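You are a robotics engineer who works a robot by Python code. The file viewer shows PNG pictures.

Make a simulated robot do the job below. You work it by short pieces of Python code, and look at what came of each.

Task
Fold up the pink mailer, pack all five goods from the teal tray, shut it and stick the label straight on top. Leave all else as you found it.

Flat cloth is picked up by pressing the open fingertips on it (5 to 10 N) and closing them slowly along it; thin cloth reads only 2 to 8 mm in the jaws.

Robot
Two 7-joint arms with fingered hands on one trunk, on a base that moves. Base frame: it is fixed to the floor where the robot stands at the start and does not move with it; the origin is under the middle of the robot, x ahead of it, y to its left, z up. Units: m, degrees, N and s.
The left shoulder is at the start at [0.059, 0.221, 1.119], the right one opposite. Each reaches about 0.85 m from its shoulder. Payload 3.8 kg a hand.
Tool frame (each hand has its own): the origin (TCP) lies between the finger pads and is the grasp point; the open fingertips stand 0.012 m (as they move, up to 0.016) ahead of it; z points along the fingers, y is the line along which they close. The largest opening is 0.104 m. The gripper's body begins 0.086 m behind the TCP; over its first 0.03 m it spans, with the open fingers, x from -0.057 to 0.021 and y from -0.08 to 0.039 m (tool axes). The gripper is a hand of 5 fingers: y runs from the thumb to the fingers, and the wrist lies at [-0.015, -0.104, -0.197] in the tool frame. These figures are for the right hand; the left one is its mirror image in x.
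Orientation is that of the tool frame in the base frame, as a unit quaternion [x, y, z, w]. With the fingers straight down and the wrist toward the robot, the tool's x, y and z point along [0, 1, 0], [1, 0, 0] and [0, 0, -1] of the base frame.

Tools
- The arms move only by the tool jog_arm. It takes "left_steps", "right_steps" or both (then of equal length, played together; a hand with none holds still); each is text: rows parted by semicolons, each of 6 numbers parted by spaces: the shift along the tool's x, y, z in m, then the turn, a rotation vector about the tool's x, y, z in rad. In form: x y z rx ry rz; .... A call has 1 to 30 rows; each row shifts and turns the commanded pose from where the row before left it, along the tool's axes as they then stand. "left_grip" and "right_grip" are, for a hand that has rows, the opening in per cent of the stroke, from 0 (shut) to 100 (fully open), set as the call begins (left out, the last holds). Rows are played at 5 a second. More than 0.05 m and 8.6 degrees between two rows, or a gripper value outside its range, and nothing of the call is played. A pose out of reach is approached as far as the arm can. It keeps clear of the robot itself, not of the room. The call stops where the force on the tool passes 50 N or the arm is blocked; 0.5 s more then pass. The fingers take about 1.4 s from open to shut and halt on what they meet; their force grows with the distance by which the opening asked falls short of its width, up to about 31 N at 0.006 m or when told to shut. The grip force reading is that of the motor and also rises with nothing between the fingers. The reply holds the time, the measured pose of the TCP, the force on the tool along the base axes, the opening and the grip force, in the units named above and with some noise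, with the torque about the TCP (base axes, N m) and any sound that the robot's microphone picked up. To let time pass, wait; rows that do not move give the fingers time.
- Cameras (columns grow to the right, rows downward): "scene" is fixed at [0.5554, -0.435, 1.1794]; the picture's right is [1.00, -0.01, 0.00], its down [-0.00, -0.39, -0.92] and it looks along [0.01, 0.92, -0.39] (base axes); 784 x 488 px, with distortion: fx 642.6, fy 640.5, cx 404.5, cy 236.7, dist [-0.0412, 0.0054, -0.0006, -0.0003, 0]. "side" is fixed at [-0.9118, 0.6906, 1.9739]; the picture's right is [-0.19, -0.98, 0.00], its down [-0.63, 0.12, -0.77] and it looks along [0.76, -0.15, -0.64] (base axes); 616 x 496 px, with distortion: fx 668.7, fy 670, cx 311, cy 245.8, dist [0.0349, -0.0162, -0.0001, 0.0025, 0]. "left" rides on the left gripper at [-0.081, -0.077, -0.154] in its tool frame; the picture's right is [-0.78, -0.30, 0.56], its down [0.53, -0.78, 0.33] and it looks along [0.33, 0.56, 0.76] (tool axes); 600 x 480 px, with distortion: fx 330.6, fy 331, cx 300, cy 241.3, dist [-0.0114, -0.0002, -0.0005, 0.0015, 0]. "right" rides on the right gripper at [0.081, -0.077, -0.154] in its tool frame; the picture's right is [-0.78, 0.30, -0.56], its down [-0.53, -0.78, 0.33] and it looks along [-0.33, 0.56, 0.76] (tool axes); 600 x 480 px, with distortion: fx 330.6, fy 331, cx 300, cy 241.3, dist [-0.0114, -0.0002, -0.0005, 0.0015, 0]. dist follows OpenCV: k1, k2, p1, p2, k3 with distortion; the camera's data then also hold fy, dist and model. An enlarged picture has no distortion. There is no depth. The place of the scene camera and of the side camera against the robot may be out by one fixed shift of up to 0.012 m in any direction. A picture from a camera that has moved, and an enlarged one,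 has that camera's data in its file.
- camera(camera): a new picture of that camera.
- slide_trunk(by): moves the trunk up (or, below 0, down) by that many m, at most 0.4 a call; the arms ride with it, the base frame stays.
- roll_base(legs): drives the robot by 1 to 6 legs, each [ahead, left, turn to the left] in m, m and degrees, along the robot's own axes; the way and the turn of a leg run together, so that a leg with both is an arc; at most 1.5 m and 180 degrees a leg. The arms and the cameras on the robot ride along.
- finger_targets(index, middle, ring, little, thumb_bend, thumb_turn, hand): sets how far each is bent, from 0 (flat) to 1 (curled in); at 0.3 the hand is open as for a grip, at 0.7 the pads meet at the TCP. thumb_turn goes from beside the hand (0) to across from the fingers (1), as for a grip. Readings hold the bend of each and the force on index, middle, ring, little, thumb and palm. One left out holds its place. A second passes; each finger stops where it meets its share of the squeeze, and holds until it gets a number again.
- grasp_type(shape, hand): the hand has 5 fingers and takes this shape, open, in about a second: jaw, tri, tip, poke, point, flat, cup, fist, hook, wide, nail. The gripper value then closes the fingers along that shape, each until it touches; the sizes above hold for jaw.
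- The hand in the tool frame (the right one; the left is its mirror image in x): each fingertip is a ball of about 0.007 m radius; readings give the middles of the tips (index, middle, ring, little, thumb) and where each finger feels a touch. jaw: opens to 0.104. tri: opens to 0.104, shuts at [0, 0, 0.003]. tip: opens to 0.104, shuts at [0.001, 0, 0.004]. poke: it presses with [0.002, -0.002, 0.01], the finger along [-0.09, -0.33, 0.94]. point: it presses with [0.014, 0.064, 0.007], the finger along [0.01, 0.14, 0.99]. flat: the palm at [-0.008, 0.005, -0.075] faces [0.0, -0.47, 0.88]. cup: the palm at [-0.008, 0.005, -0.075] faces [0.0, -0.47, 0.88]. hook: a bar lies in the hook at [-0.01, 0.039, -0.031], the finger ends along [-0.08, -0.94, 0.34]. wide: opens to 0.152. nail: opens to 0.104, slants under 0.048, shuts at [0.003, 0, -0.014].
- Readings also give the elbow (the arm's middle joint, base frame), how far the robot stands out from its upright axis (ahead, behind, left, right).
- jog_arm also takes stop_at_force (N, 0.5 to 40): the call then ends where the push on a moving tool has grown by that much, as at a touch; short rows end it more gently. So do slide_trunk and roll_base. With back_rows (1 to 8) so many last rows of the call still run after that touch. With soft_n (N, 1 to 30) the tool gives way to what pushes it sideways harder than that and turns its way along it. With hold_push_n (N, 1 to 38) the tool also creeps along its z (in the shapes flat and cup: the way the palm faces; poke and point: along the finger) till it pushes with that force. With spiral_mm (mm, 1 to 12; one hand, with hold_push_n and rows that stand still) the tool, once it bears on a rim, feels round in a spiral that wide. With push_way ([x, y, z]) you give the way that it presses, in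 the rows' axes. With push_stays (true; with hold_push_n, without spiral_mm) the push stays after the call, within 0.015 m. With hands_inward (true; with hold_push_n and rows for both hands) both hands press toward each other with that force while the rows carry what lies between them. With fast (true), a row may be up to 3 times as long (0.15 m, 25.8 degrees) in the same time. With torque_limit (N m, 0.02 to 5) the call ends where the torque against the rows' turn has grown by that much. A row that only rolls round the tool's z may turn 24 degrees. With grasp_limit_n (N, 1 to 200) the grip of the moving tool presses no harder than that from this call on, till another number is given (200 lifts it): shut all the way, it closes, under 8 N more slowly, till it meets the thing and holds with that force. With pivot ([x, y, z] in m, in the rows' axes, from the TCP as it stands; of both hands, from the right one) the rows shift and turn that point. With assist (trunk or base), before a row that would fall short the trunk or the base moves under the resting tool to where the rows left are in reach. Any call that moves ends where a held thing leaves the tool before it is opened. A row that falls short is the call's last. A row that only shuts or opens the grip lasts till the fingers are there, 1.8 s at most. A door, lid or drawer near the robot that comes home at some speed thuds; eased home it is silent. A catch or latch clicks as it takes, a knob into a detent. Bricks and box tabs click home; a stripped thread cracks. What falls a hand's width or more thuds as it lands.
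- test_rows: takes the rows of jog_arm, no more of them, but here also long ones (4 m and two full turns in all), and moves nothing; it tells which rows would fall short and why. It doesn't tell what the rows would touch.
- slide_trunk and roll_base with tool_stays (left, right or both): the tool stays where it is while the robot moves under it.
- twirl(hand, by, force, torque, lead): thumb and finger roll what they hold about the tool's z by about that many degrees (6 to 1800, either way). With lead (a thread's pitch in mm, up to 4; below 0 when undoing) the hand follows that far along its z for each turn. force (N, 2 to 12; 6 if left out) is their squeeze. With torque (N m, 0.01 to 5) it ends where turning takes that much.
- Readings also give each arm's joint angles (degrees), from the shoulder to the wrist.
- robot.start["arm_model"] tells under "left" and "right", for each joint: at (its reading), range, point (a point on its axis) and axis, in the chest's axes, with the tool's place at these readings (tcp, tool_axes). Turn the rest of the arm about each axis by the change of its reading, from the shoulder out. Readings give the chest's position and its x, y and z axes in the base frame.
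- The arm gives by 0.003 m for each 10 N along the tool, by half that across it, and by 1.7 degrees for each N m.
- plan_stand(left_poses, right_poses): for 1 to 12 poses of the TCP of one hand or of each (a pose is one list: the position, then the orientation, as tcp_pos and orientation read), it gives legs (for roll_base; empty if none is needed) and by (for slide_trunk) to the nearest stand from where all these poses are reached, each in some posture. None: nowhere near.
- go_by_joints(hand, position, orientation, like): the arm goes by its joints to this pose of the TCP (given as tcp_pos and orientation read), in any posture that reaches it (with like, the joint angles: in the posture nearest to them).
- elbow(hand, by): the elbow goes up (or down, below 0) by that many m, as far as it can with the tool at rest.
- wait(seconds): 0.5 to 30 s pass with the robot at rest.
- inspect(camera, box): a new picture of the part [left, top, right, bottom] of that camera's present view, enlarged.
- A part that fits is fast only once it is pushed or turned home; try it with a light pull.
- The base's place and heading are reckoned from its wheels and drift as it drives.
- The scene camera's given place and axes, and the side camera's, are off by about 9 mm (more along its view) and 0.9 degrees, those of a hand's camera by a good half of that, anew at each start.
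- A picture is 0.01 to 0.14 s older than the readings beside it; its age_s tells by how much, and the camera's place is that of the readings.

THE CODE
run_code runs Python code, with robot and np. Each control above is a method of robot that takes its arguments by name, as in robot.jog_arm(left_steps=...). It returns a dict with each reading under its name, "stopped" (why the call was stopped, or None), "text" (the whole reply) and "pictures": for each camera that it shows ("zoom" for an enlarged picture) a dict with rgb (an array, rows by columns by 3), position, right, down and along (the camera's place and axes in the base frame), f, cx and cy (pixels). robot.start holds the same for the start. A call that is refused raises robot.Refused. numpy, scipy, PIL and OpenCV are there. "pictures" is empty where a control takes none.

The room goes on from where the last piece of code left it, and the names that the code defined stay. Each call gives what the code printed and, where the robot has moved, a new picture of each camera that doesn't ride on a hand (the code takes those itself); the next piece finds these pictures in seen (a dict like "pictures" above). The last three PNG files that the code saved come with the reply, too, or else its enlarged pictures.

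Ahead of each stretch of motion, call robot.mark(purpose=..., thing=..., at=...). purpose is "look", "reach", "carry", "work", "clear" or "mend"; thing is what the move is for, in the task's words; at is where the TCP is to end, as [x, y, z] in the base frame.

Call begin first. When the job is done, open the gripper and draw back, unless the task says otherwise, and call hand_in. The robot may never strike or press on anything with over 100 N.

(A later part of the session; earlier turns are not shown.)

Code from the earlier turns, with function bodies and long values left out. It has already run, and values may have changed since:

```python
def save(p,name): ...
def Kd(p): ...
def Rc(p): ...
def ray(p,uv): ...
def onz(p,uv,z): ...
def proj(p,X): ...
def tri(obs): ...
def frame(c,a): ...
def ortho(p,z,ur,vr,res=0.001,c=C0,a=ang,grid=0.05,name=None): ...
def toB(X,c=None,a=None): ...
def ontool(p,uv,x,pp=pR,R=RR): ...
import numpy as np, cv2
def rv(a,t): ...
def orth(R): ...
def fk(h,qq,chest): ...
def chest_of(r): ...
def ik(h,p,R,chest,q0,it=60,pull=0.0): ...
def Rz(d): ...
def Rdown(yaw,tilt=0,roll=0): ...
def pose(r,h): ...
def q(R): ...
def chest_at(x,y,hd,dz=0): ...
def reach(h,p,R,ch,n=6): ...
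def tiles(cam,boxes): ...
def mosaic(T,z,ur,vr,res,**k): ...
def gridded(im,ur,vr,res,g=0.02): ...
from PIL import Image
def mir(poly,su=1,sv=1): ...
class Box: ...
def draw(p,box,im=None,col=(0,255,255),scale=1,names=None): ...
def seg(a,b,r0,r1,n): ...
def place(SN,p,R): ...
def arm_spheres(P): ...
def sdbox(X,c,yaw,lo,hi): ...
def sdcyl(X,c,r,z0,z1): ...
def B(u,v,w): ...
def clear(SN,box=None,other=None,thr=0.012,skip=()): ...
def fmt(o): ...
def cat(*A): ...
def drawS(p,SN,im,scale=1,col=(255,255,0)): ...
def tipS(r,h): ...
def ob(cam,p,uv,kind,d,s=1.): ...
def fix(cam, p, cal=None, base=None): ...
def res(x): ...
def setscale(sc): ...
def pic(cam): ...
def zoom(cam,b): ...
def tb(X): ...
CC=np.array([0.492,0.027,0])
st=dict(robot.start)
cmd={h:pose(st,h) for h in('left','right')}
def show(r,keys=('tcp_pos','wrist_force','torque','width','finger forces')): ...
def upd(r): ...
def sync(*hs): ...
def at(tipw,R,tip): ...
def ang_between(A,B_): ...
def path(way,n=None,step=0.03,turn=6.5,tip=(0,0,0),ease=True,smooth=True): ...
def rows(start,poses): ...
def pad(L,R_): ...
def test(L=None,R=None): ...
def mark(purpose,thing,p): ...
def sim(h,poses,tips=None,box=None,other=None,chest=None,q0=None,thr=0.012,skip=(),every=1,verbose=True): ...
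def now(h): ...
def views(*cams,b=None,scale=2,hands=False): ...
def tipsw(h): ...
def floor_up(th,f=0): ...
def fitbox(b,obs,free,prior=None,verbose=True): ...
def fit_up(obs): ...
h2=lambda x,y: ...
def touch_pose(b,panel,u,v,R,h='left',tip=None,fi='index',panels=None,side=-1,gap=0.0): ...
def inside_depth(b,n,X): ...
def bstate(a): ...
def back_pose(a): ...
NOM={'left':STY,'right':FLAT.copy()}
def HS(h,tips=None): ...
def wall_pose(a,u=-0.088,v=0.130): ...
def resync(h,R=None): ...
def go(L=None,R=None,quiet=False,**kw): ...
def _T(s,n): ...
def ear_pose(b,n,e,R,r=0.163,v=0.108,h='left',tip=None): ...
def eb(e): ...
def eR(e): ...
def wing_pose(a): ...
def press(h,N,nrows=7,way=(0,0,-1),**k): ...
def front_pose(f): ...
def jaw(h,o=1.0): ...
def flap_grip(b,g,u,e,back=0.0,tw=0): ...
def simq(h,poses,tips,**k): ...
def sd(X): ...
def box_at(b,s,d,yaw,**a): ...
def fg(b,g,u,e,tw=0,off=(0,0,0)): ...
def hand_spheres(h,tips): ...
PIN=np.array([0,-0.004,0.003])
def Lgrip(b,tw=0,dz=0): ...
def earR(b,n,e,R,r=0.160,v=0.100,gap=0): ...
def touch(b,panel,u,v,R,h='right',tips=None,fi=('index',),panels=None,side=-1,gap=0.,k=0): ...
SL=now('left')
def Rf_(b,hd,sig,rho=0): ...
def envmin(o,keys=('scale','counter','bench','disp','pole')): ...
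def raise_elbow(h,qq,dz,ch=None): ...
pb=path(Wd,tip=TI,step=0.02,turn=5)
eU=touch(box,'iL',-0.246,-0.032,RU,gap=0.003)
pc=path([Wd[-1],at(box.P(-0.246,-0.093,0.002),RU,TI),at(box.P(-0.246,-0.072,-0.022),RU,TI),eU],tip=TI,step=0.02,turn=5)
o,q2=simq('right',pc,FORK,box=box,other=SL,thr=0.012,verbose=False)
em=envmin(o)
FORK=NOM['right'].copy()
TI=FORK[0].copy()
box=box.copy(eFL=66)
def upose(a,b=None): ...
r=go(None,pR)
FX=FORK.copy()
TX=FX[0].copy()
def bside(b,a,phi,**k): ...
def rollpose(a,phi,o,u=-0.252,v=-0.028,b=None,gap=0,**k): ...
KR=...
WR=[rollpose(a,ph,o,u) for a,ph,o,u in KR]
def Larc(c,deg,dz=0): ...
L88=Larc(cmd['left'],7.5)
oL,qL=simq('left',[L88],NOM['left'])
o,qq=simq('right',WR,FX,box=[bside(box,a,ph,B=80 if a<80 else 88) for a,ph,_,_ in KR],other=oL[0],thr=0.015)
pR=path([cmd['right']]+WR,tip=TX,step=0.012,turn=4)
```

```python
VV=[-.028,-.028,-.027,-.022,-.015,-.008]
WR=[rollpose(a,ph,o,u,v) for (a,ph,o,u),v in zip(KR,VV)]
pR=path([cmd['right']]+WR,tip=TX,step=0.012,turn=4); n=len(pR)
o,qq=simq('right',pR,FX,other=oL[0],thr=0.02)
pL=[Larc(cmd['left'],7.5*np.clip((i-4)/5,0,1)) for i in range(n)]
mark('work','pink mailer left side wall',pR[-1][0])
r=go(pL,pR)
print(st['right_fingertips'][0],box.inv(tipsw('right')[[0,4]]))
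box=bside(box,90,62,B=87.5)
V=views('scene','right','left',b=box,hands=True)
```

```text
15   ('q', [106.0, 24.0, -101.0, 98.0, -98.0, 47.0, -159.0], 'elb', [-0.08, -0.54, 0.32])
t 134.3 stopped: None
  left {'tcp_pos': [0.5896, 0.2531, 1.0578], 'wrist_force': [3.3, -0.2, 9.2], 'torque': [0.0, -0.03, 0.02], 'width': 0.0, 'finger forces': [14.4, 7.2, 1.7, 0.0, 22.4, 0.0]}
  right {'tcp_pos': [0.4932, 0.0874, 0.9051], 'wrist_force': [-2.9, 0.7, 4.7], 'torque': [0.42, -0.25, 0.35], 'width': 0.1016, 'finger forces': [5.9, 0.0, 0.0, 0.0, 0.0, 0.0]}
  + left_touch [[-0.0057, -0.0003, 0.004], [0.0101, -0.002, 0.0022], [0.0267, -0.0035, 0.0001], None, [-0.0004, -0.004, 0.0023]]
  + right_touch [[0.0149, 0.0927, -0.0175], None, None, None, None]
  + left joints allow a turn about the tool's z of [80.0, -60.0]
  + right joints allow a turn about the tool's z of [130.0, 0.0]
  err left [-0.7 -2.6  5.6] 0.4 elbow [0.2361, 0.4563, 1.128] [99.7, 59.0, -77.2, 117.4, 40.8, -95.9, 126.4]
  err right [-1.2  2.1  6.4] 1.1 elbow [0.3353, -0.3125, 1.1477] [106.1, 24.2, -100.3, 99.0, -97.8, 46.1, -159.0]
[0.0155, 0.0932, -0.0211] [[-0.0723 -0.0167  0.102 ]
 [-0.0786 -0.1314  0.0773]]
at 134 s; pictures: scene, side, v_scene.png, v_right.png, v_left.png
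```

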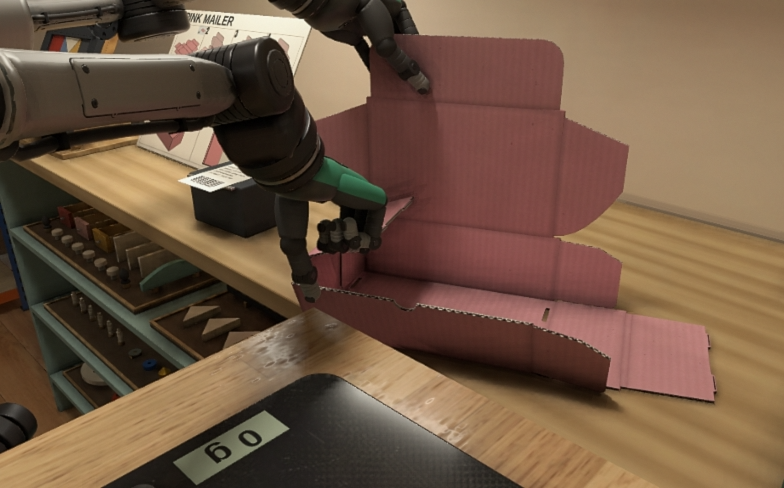

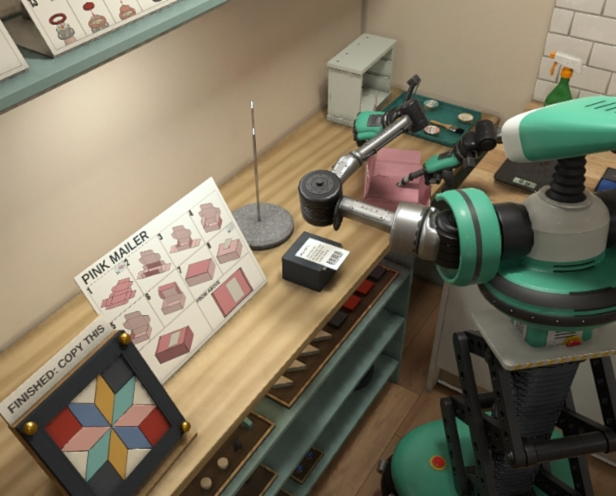

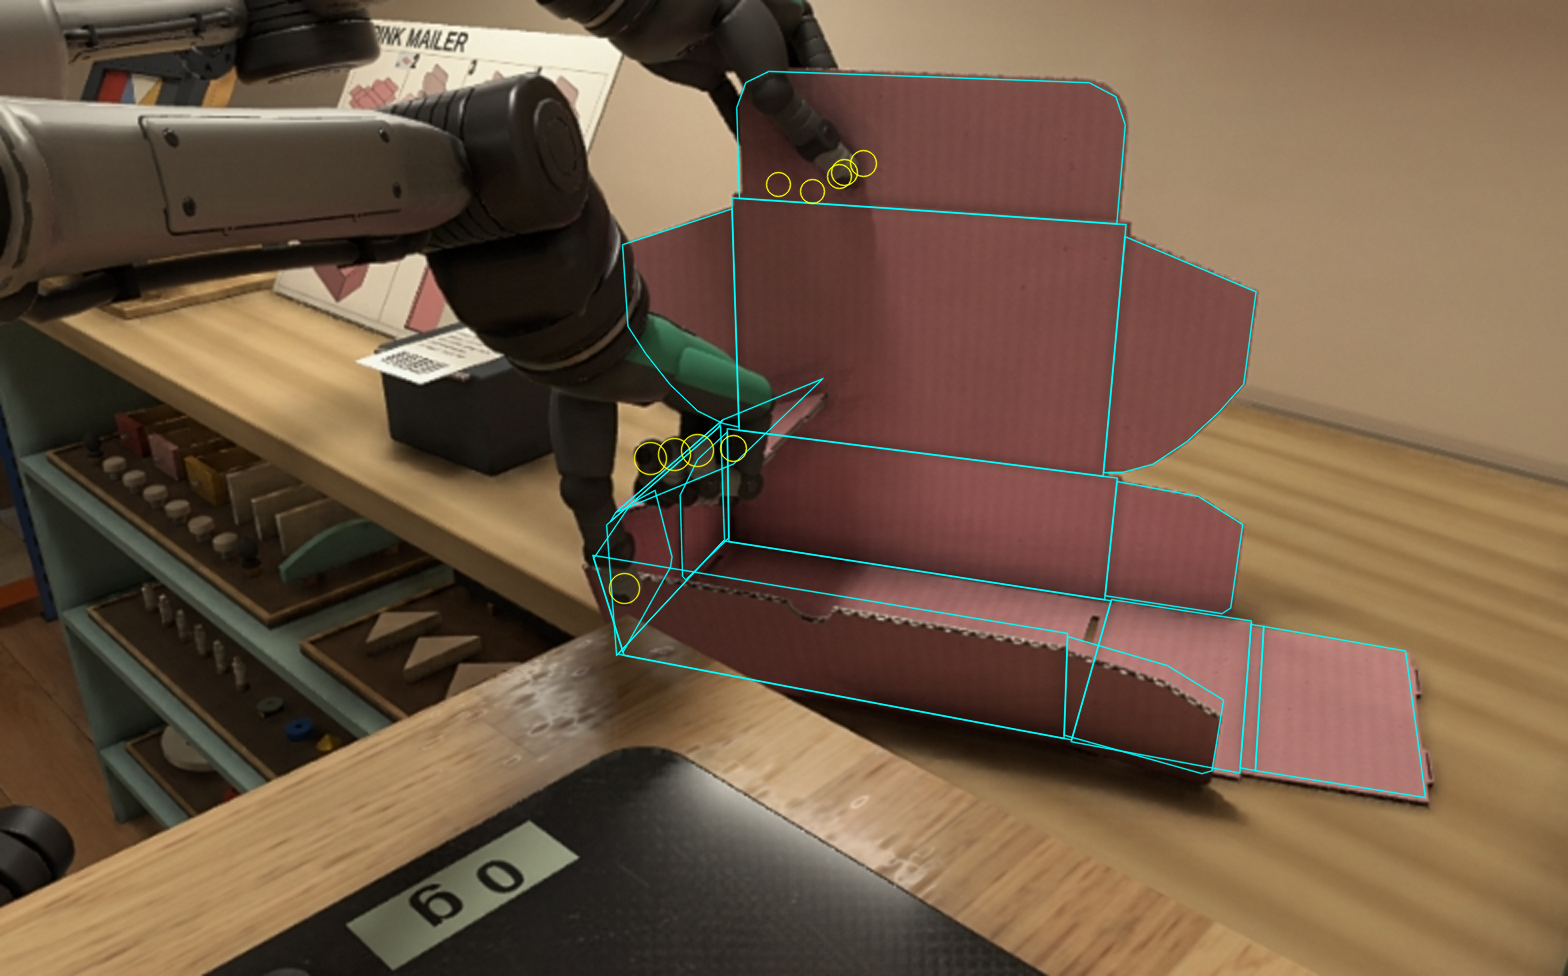

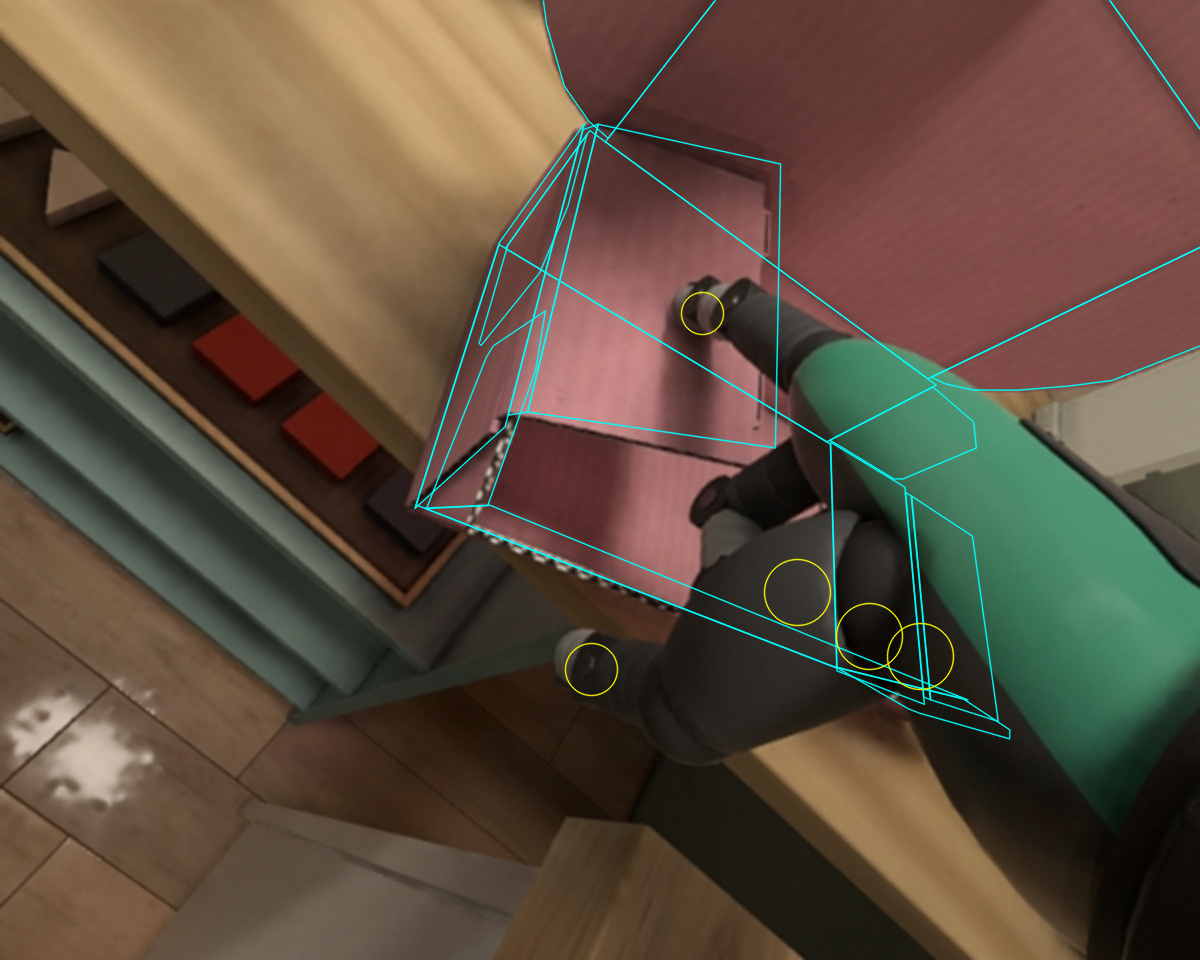

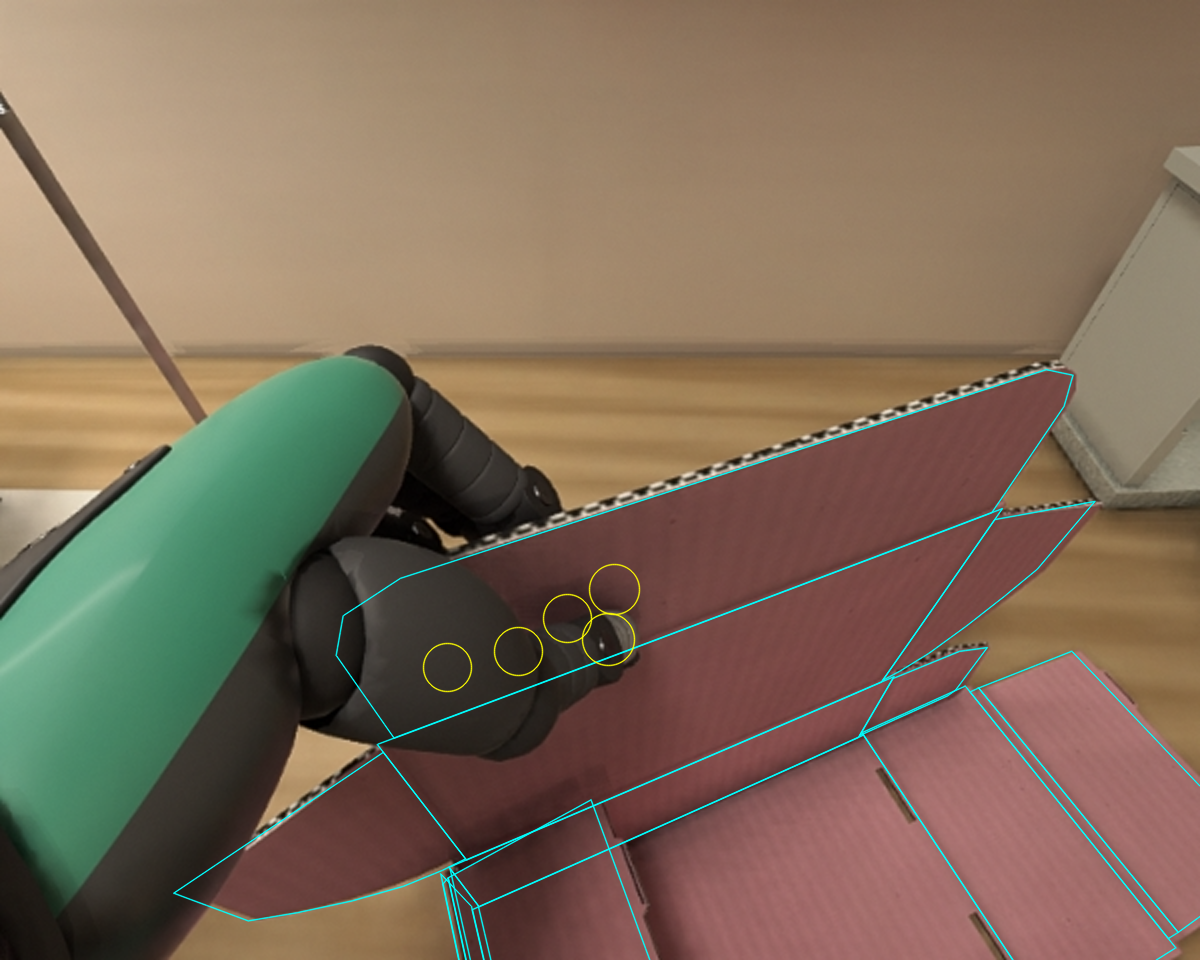

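```python
lc,sc,rc=V['left'],V['scene'],V['right']
obs=[(sc,h2(1427,799),'iR',(267.5,-64)),(sc,h2(1409,649),'iR',(267.5,64)),(sc,h2(1258,290),'wR',(170,249)),(sc,h2(1243,522),'eBR',(179,125)),
(sc,h2(1217,714),'eFR',(179,-125),-3),(sc,h2(584,568),'F',(-112.5,-142),-3),(rc,h2(470,527),'F',(-112.5,-142),-3),(rc,h2(764,184),'iL',(-267.5,64),-3),(sc,h2(826,394),'iL',(-267.5,64),-3),(rc,h2(500,418),'oL',(-190.5,-71),-3),(lc,h2(1075,650),'iR',(267.5,64)),(lc,h2(1101,501),'wR',(170,249))]
box=fitbox(box,obs,['x','y','yaw','B','lid','F','oL','sL','iL','z'])
NOM['right']=FORK.copy(); T2=np.array(st['right_fingertips']); TI2=T2[0]
print(fmt(clear(place(hand_spheres('right',T2),*pose(st,'right')),box,thr=0.03)))
print(box.inv(tipsw('right')[[0,4]]))
z=zoom('right',[170,40,430,330]); Image.fromarray(draw(z,box,scale=2)).save('z.png')
z=zoom('scene',[250,170,450,320]); Image.fromarray(drawS(z,place(hand_spheres('right',T2),*pose(st,'right')),cv2.resize(z['rgb'],None,fx=2,fy=2),2)).save('z2.png')
```

```text
fit [0.6023 0.1666 0.8254] -20.66 [0. 0. 0.] {'B': 86.7, 'lid': 4.8, 'wL': 5.7, 'eBL': 90.0, 'F': 66.0, 'eFL': 90.0, 'eFR': -6.5, 'wR': -2.0, 'oL': 90.3, 'sL': -3.7, 'iL': 78.4} res mm [-1.  -1.1 -1.1  0.7 -0.3  0.1  0.6  0.2  0.8  0.5  0.  -0.8  2.1  1.2  0.5 -0.5  0.6  0.5 -0.5 -0.9 -0.1  1.  -0.2  0.2]
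index/iL:-4 middle/iL:18 thumb/F:23 ring/iL:26 thumb/counter:27
[[-0.0724 -0.0181  0.1009]
 [-0.0778 -0.1328  0.0762]]
at 134 s; pictures: z.png, z2.png
```

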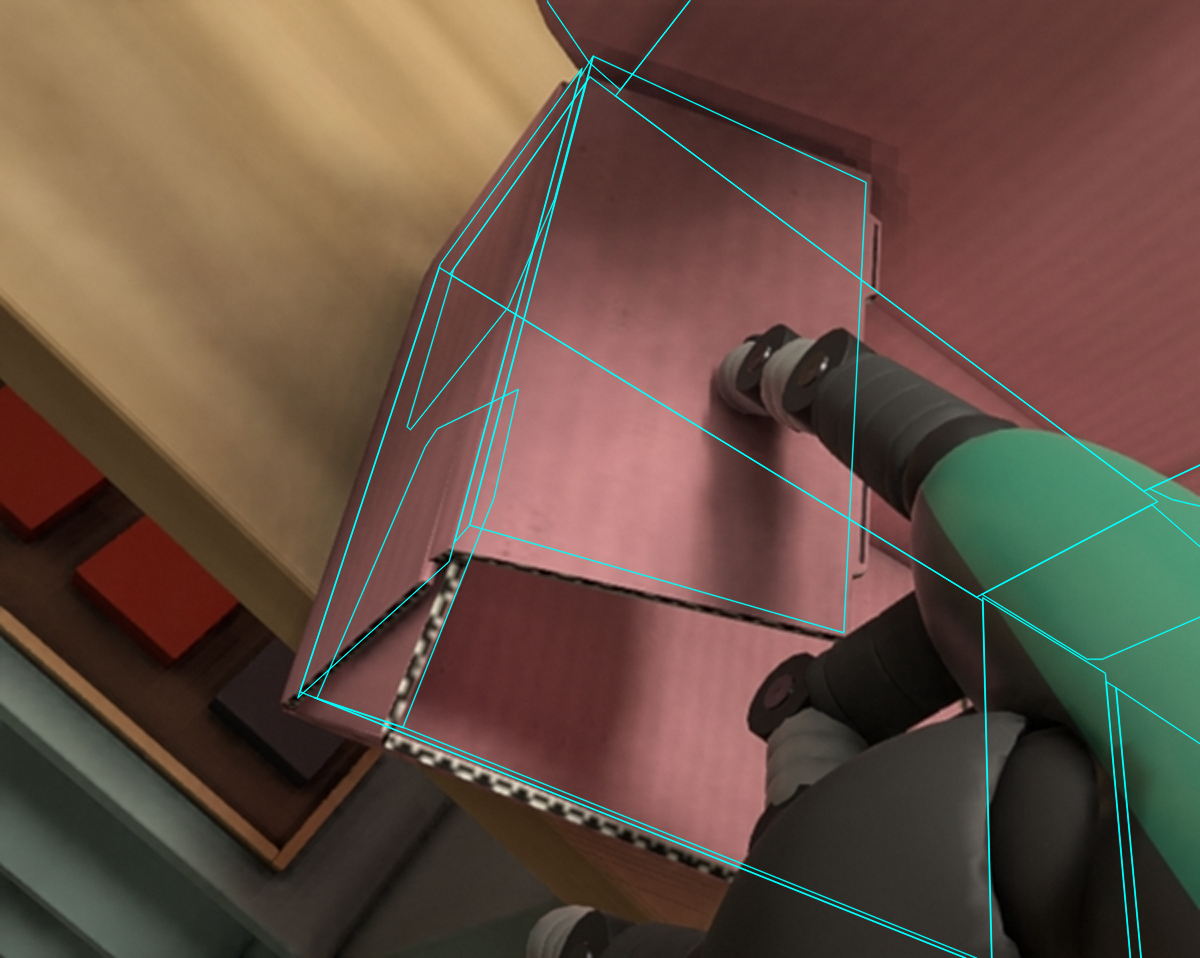

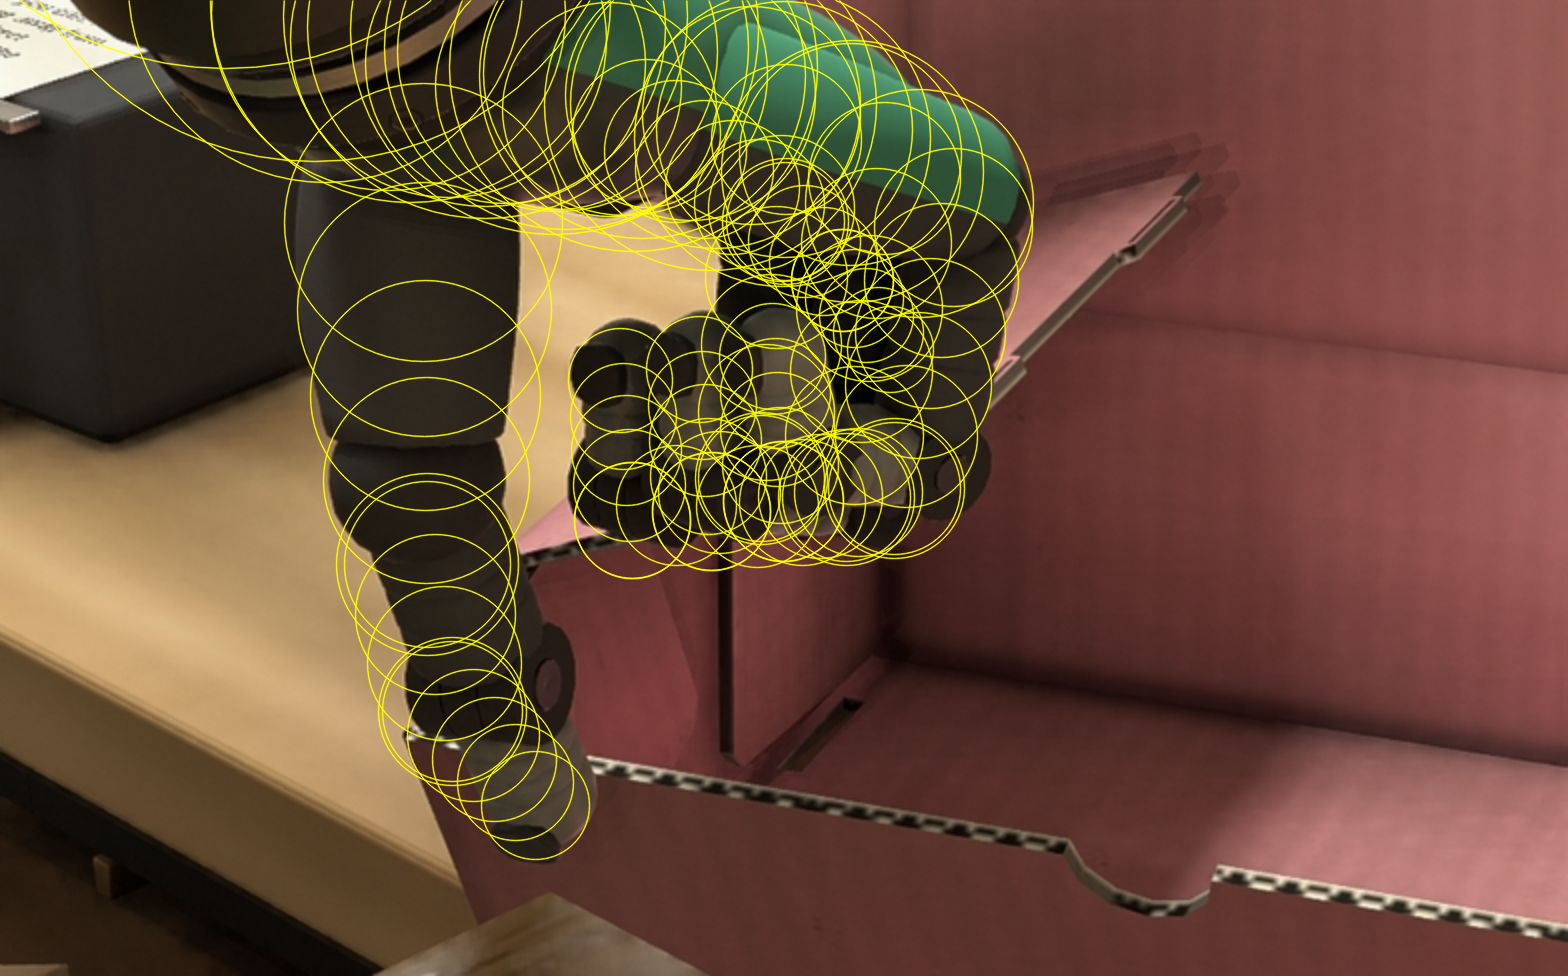

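```python
box.a.update(sL=37,iL=39,F=65); box.c[2]=0.8243
print(box.inv(cmd['right'][0]+cmd['right'][1]@TI2))
KW=[((-0.070,-0.017,0.0965),(79,9,0),65,76),((-0.070,0.001,0.0955),(79,8,0),66,77),((-0.069,0.016,0.092),(79,5,0),77,82),((-0.067,0.030,0.086),(79,1,0),88,88)]
WW=[at(box.P(*t),box.Rh(*o),TI2) for t,o,f,ph in KW]
off=np.array([-0.0015,0.002,0.0035]); SL=now('left')
o,qq=simq('right',[(p+off,R) for p,R in WW],T2,box=[box.copy(F=f,sL=ph/2,iL=ph/2) for t,o,f,ph in KW],other=SL,thr=0.012)
print([box.inv(p+off+R@T2[4])[0].round(3).tolist() for p,R in WW])
pR=path([cmd['right']]+WW,tip=TI2,step=0.007,turn=3); print(len(pR)); test(None,pR)
```

```text
[[-0.0703 -0.0193  0.0938]]
   0  index/iL:-2 
   1  middle/iL:-3 index/iL:-2 thumb/F:-1 ring/iL:5 
   2  ring/iL:-1 index/iL:-1 middle/iL:-1 thumb/F:-1 
   3  index/iL:-2 thumb/F:-1 middle/iL:4 ring/iL:6 ('q', [104.0, 15.0, -101.0, 89.0, -98.0, 44.0, -159.0], 'elb', [-0.09, -0.5, 0.32])
[[-0.078, -0.125, 0.058], [-0.078, -0.108, 0.059], [-0.077, -0.095, 0.061], [-0.075, -0.083, 0.063]]
12
every row is in reach
right fingertips at the last pose, as now bent (base frame): [[0.548, 0.219, 0.912], [0.516, 0.12, 0.945], [0.527, 0.11, 0.951], [0.538, 0.103, 0.955], [0.502, 0.115, 0.885]]
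at 134 s; pictures: scene, side
```

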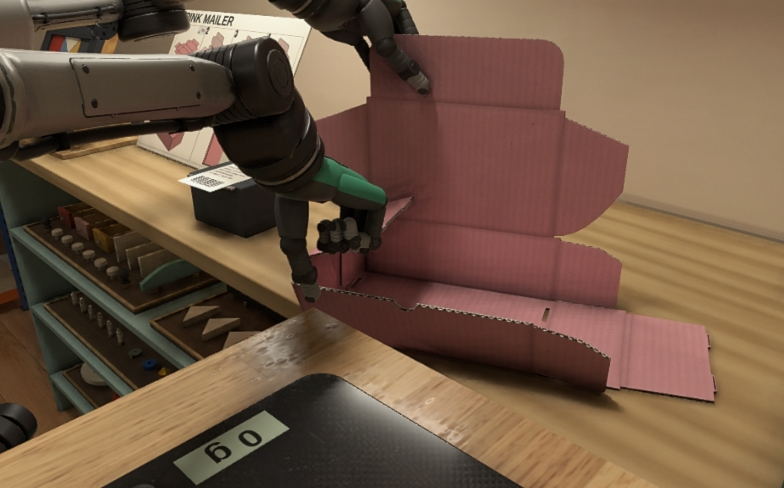

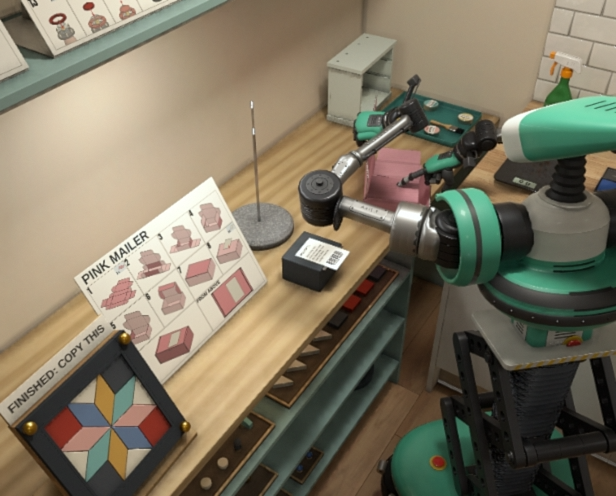

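```python
KW=[((-0.070,-0.017,0.098),(79,9,0)),((-0.070,0.001,0.0975),(79,8.5,0)),((-0.069,0.016,0.0945),(79,6,0)),((-0.067,0.030,0.087),(79,1.5,0))]
WW=[at(box.P(*t),box.Rh(*o),TI2) for t,o in KW]
pR=path([cmd['right']]+WW,tip=TI2,step=0.007,turn=3)
mark('work','pink mailer front wall and left inner wall',pR[-1][0])
r=go(None,pR)
print(st['right_fingertips'],box.inv(tipsw('right')[[0,4]]))
box=box.copy(F=87,sL=44,iL=44)
V=views('scene','right','left',b=box,hands=True)
```

```text
t 137.3 stopped: None
  left {'tcp_pos': [0.5904, 0.2519, 1.0544], 'wrist_force': [3.1, -0.5, 5.4], 'torque': [0.02, -0.04, 0.03], 'width': 0.0, 'finger forces': [14.3, 6.8, 1.9, 0.1, 21.6, 0.0]}
  right {'tcp_pos': [0.5109, 0.1339, 0.894], 'wrist_force': [-3.8, 2.6, 7.9], 'torque': [0.51, -0.35, 0.39], 'width': 0.1035, 'finger forces': [7.1, 2.2, 0.0, 0.0, 0.1, 0.0]}
  + left_touch [[-0.0053, -0.0013, 0.0058], [0.0108, -0.0023, 0.003], [0.0272, -0.003, 0.0009], None, [0.0013, -0.0045, 0.002]]
  + right_touch [[0.0066, 0.0954, -0.0189], [-0.0101, 0.0301, -0.0242], None, None, None]
  + right joints allow a turn about the tool's z of [110.0, 0.0]
  err right [-3.8  2.6  6.2] 2.0 elbow [0.3475, -0.2748, 1.134] [103.0, 16.4, -99.7, 90.5, -100.4, 42.6, -158.2]
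[[0.0097, 0.0947, -0.0234], [-0.0094, -0.0062, -0.0557], [-0.0242, -0.0103, -0.0633], [-0.0357, -0.0098, -0.0673], [-0.0001, -0.0206, 0.0035]] [[-0.066   0.0305  0.0988]
 [-0.0777 -0.0828  0.065 ]]
at 137 s; pictures: scene, side, v_scene.png, v_right.png, v_left.png
```

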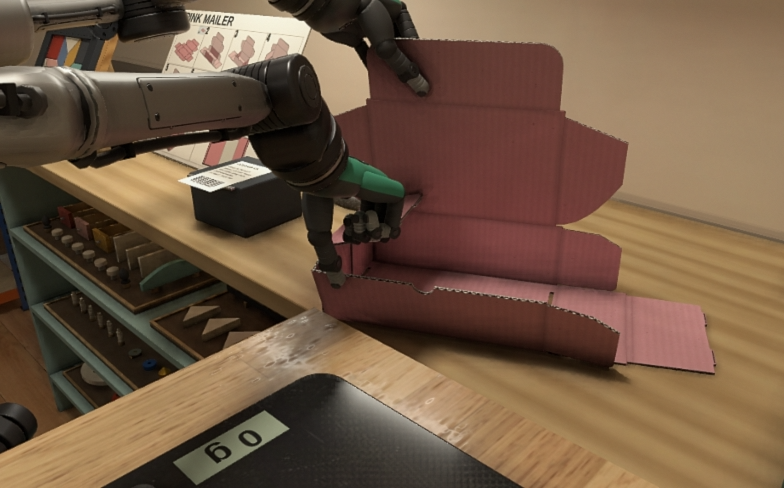

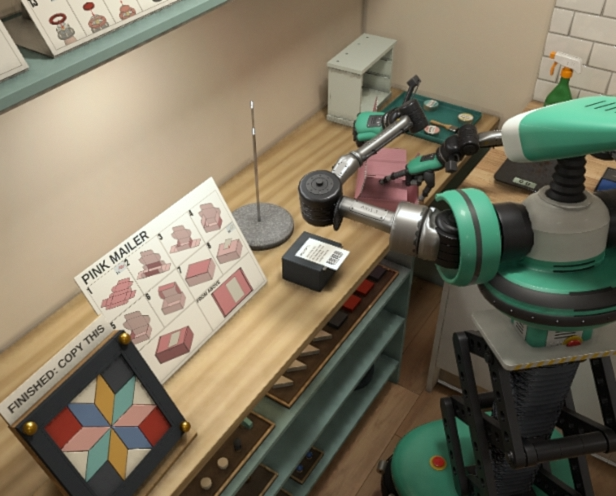

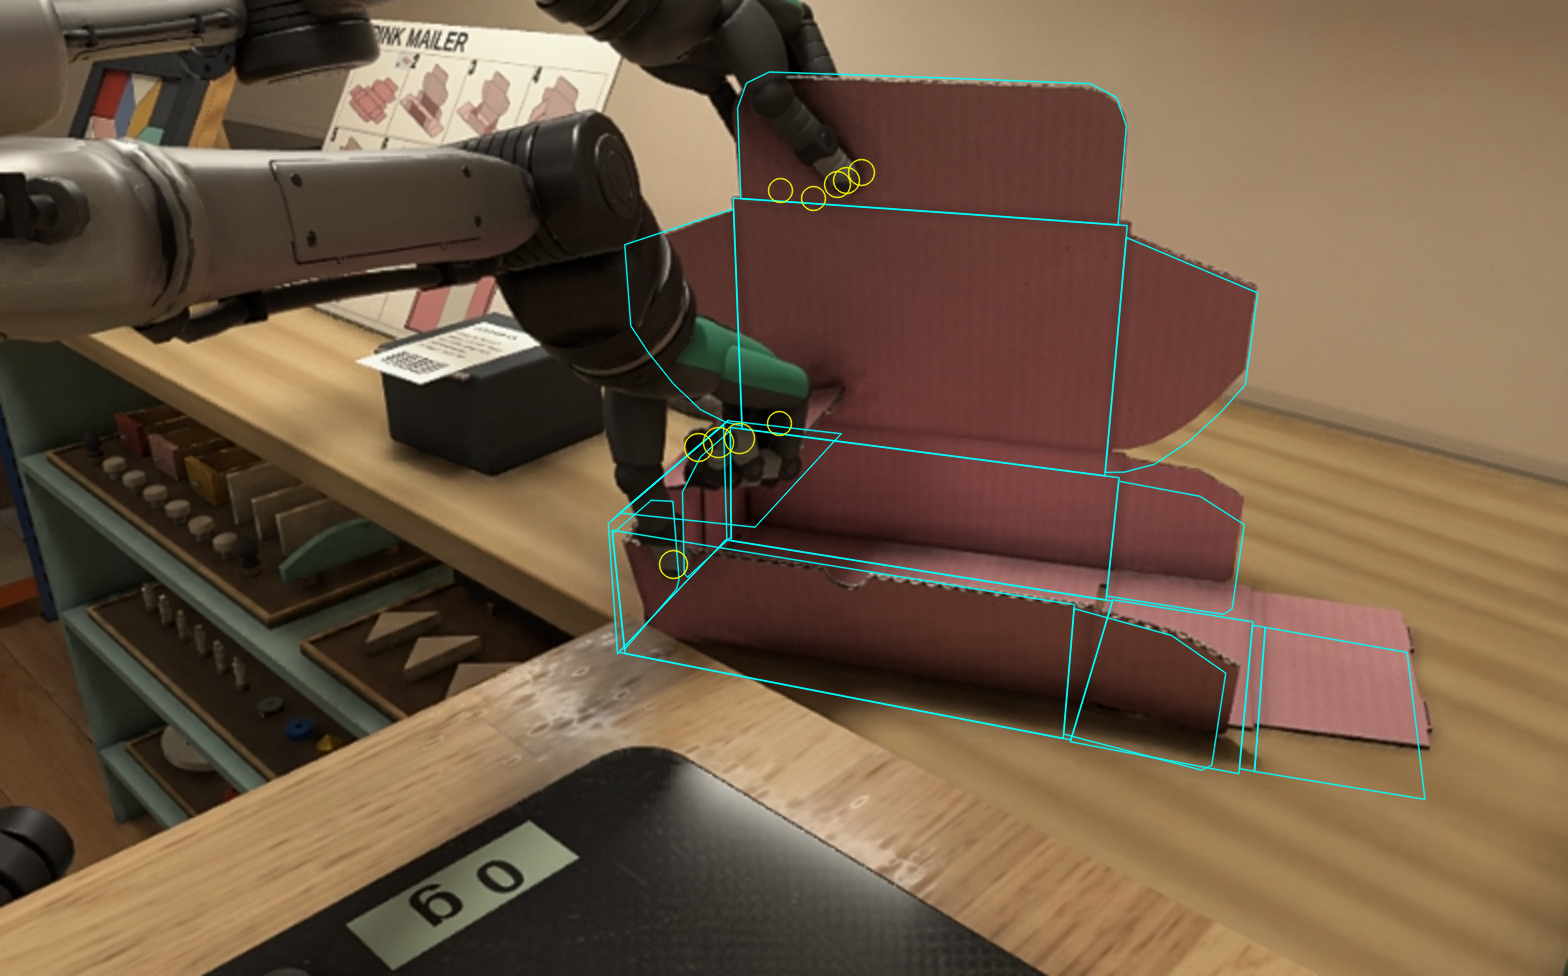

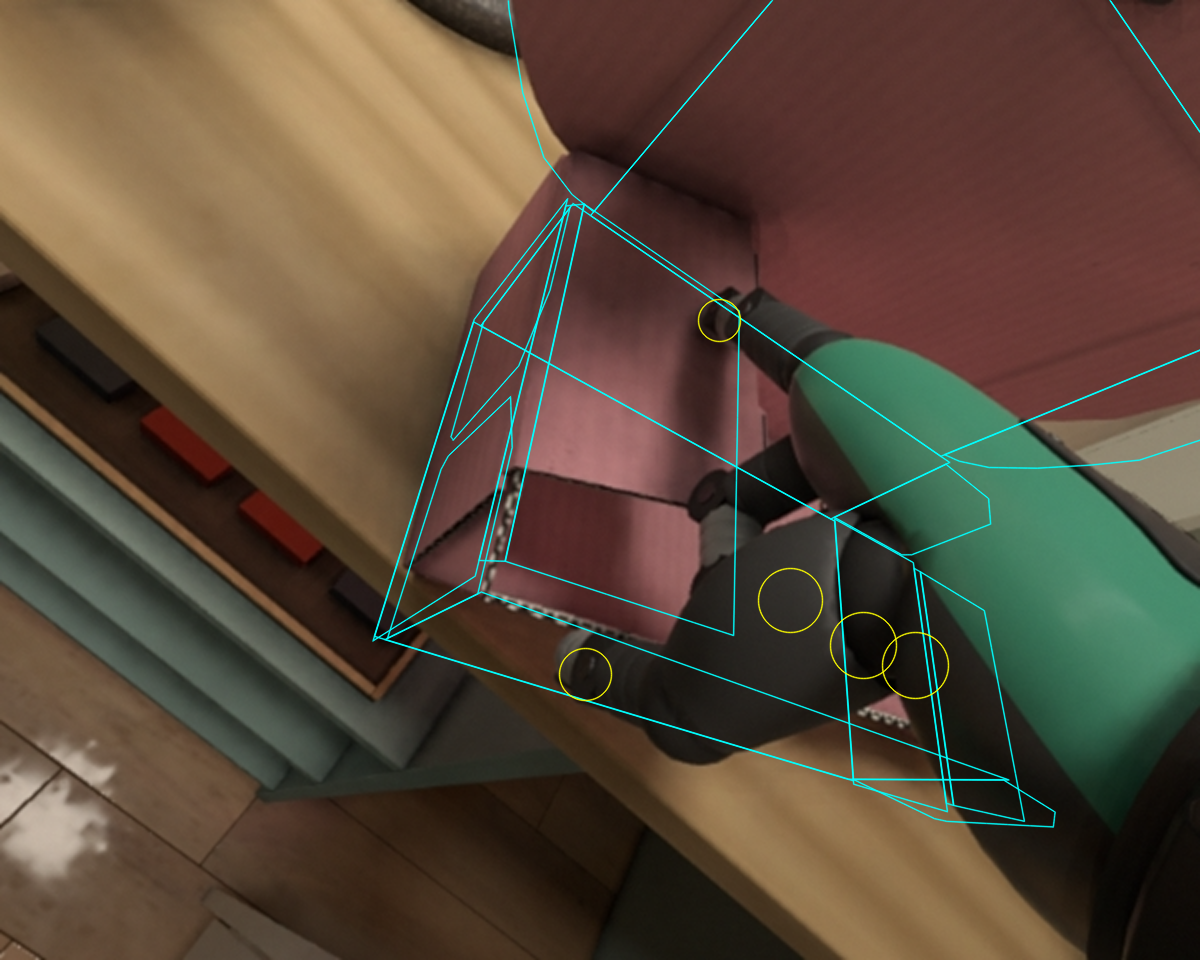

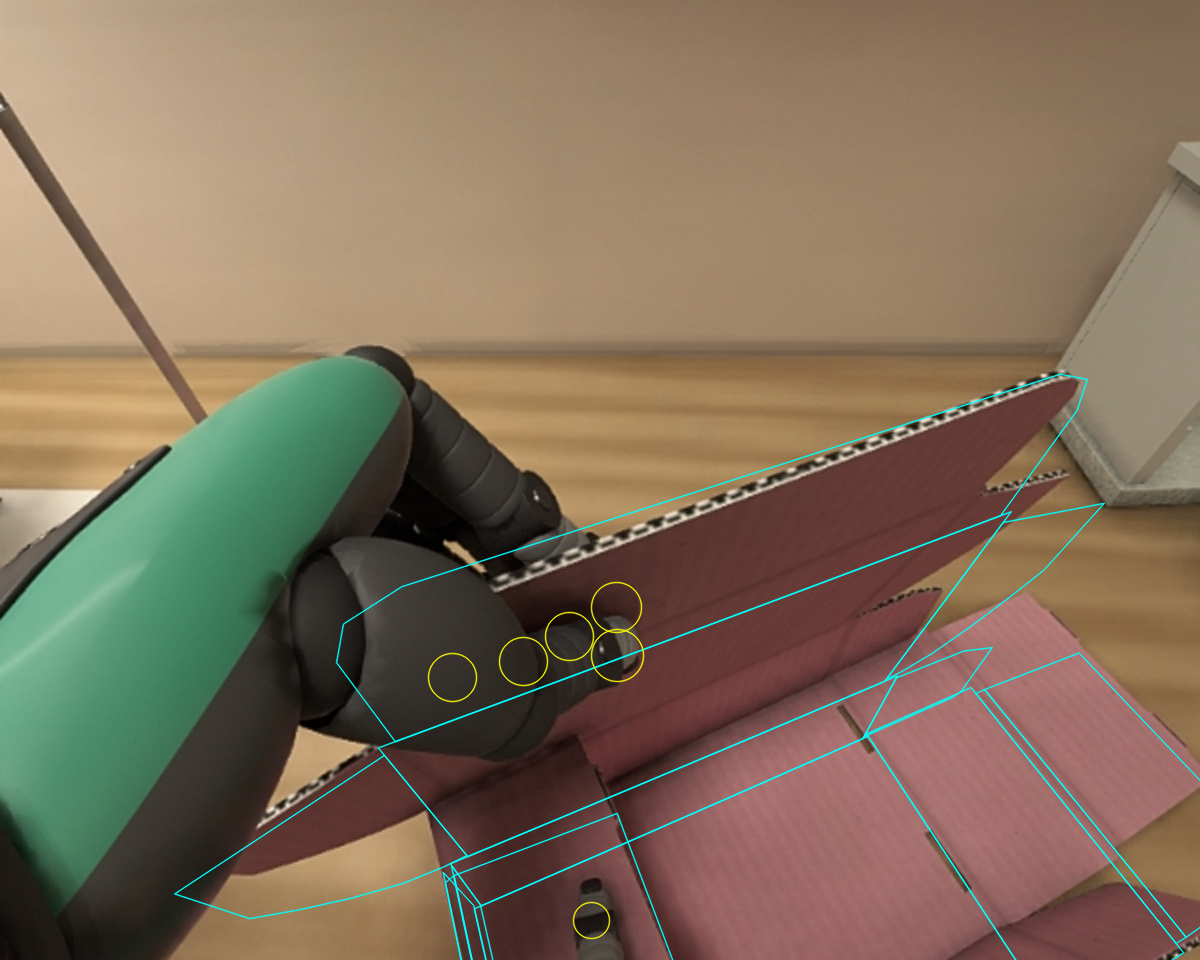

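```python
lc,sc,rc=V['left'],V['scene'],V['right']
obs=[(sc,h2(1429,744),'iR',(267.5,-64)),(sc,h2(1402,611),'iR',(267.5,64)),(sc,h2(1256,288),'wR',(170,249)),(sc,h2(1243,496),'eBR',(179,125)),
(sc,h2(1237,666),'eFR',(179,-125),-3),(sc,h2(624,540),'F',(-112.5,-142),-3),(rc,h2(481,596),'F',(-112.5,-142),-3),(rc,h2(754,222),'iL',(-267.5,64),-3),(sc,h2(841,386),'iL',(-267.5,64),-3),(rc,h2(507,490),'oL',(-190.5,-71),-3),(lc,h2(1027,592),'iR',(267.5,64)),(lc,h2(1069,475),'wR',(170,249)),(lc,h2(940,590),'eBR',(179,125)),(lc,h2(582,736),'iL',(-267.5,64),-3),(rc,h2(411,567),'oL',(-116,-71),-3)]
b_=box.copy(F=64,sL=37,iL=38,lid=10); b_.c=box.P(0,0.03,0)
box=fitbox(b_,obs,['x','y','yaw','B','lid','F','oL','iL'])
print(box.inv(tipsw('right')[[0,4]]), box.inv(CC+[0,0,0.91]),sd(box.c))
T2=np.array(st['right_fingertips'])
print(fmt(clear(place(hand_spheres('right',T2),*pose(st,'right')),box,thr=0.03)))
Rf,tf=box.T('flap'); p,R=pose(st,'left'); print((p+R@PIN-tf)@Rf, box.inv(p+R@PIN))
z=zoom('right',[180,50,440,350]); Image.fromarray(draw(z,box,scale=2)).save('z.png')
z=zoom('scene',[280,160,480,320]); Image.fromarray(draw(z,box,scale=2)).save('z2.png')
```

```text
fit [0.6159 0.1961 0.8243] -18.05 [0. 0. 0.] {'B': 88.0, 'lid': 14.9, 'wL': 5.7, 'eBL': 90.0, 'F': 68.5, 'eFL': 90.0, 'eFR': -6.5, 'wR': -2.0, 'oL': 88.3, 'sL': 37.0, 'iL': 42.1} res mm [ 0.   0.  -1.3  0.5  0.8  0.   1.1 -0.5  1.8 -0.3  1.1  0.8  4.   1.5  2.4  0.3  3.6  0.7 -2.2 -2.6 -2.5  3.6 -1.3  1.2  0.5  0.4 -2.4  1.2 -2.5
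 -0.1]
[[-0.0683  0.0011  0.0988]
 [-0.0852 -0.1115  0.065 ]] [[-0.0654 -0.1992  0.0857]] [[-0.05    0.1267]]
index/iL:-3 middle/iL:0 thumb/F:4 ring/iL:7 little/iL:23 thumb/eFL:25 middle/F:27 ring/F:30
[-0.0402  0.3014 -0.0031] [[-0.0402  0.0412  0.2273]]
at 137 s; pictures: z.png, z2.png
```

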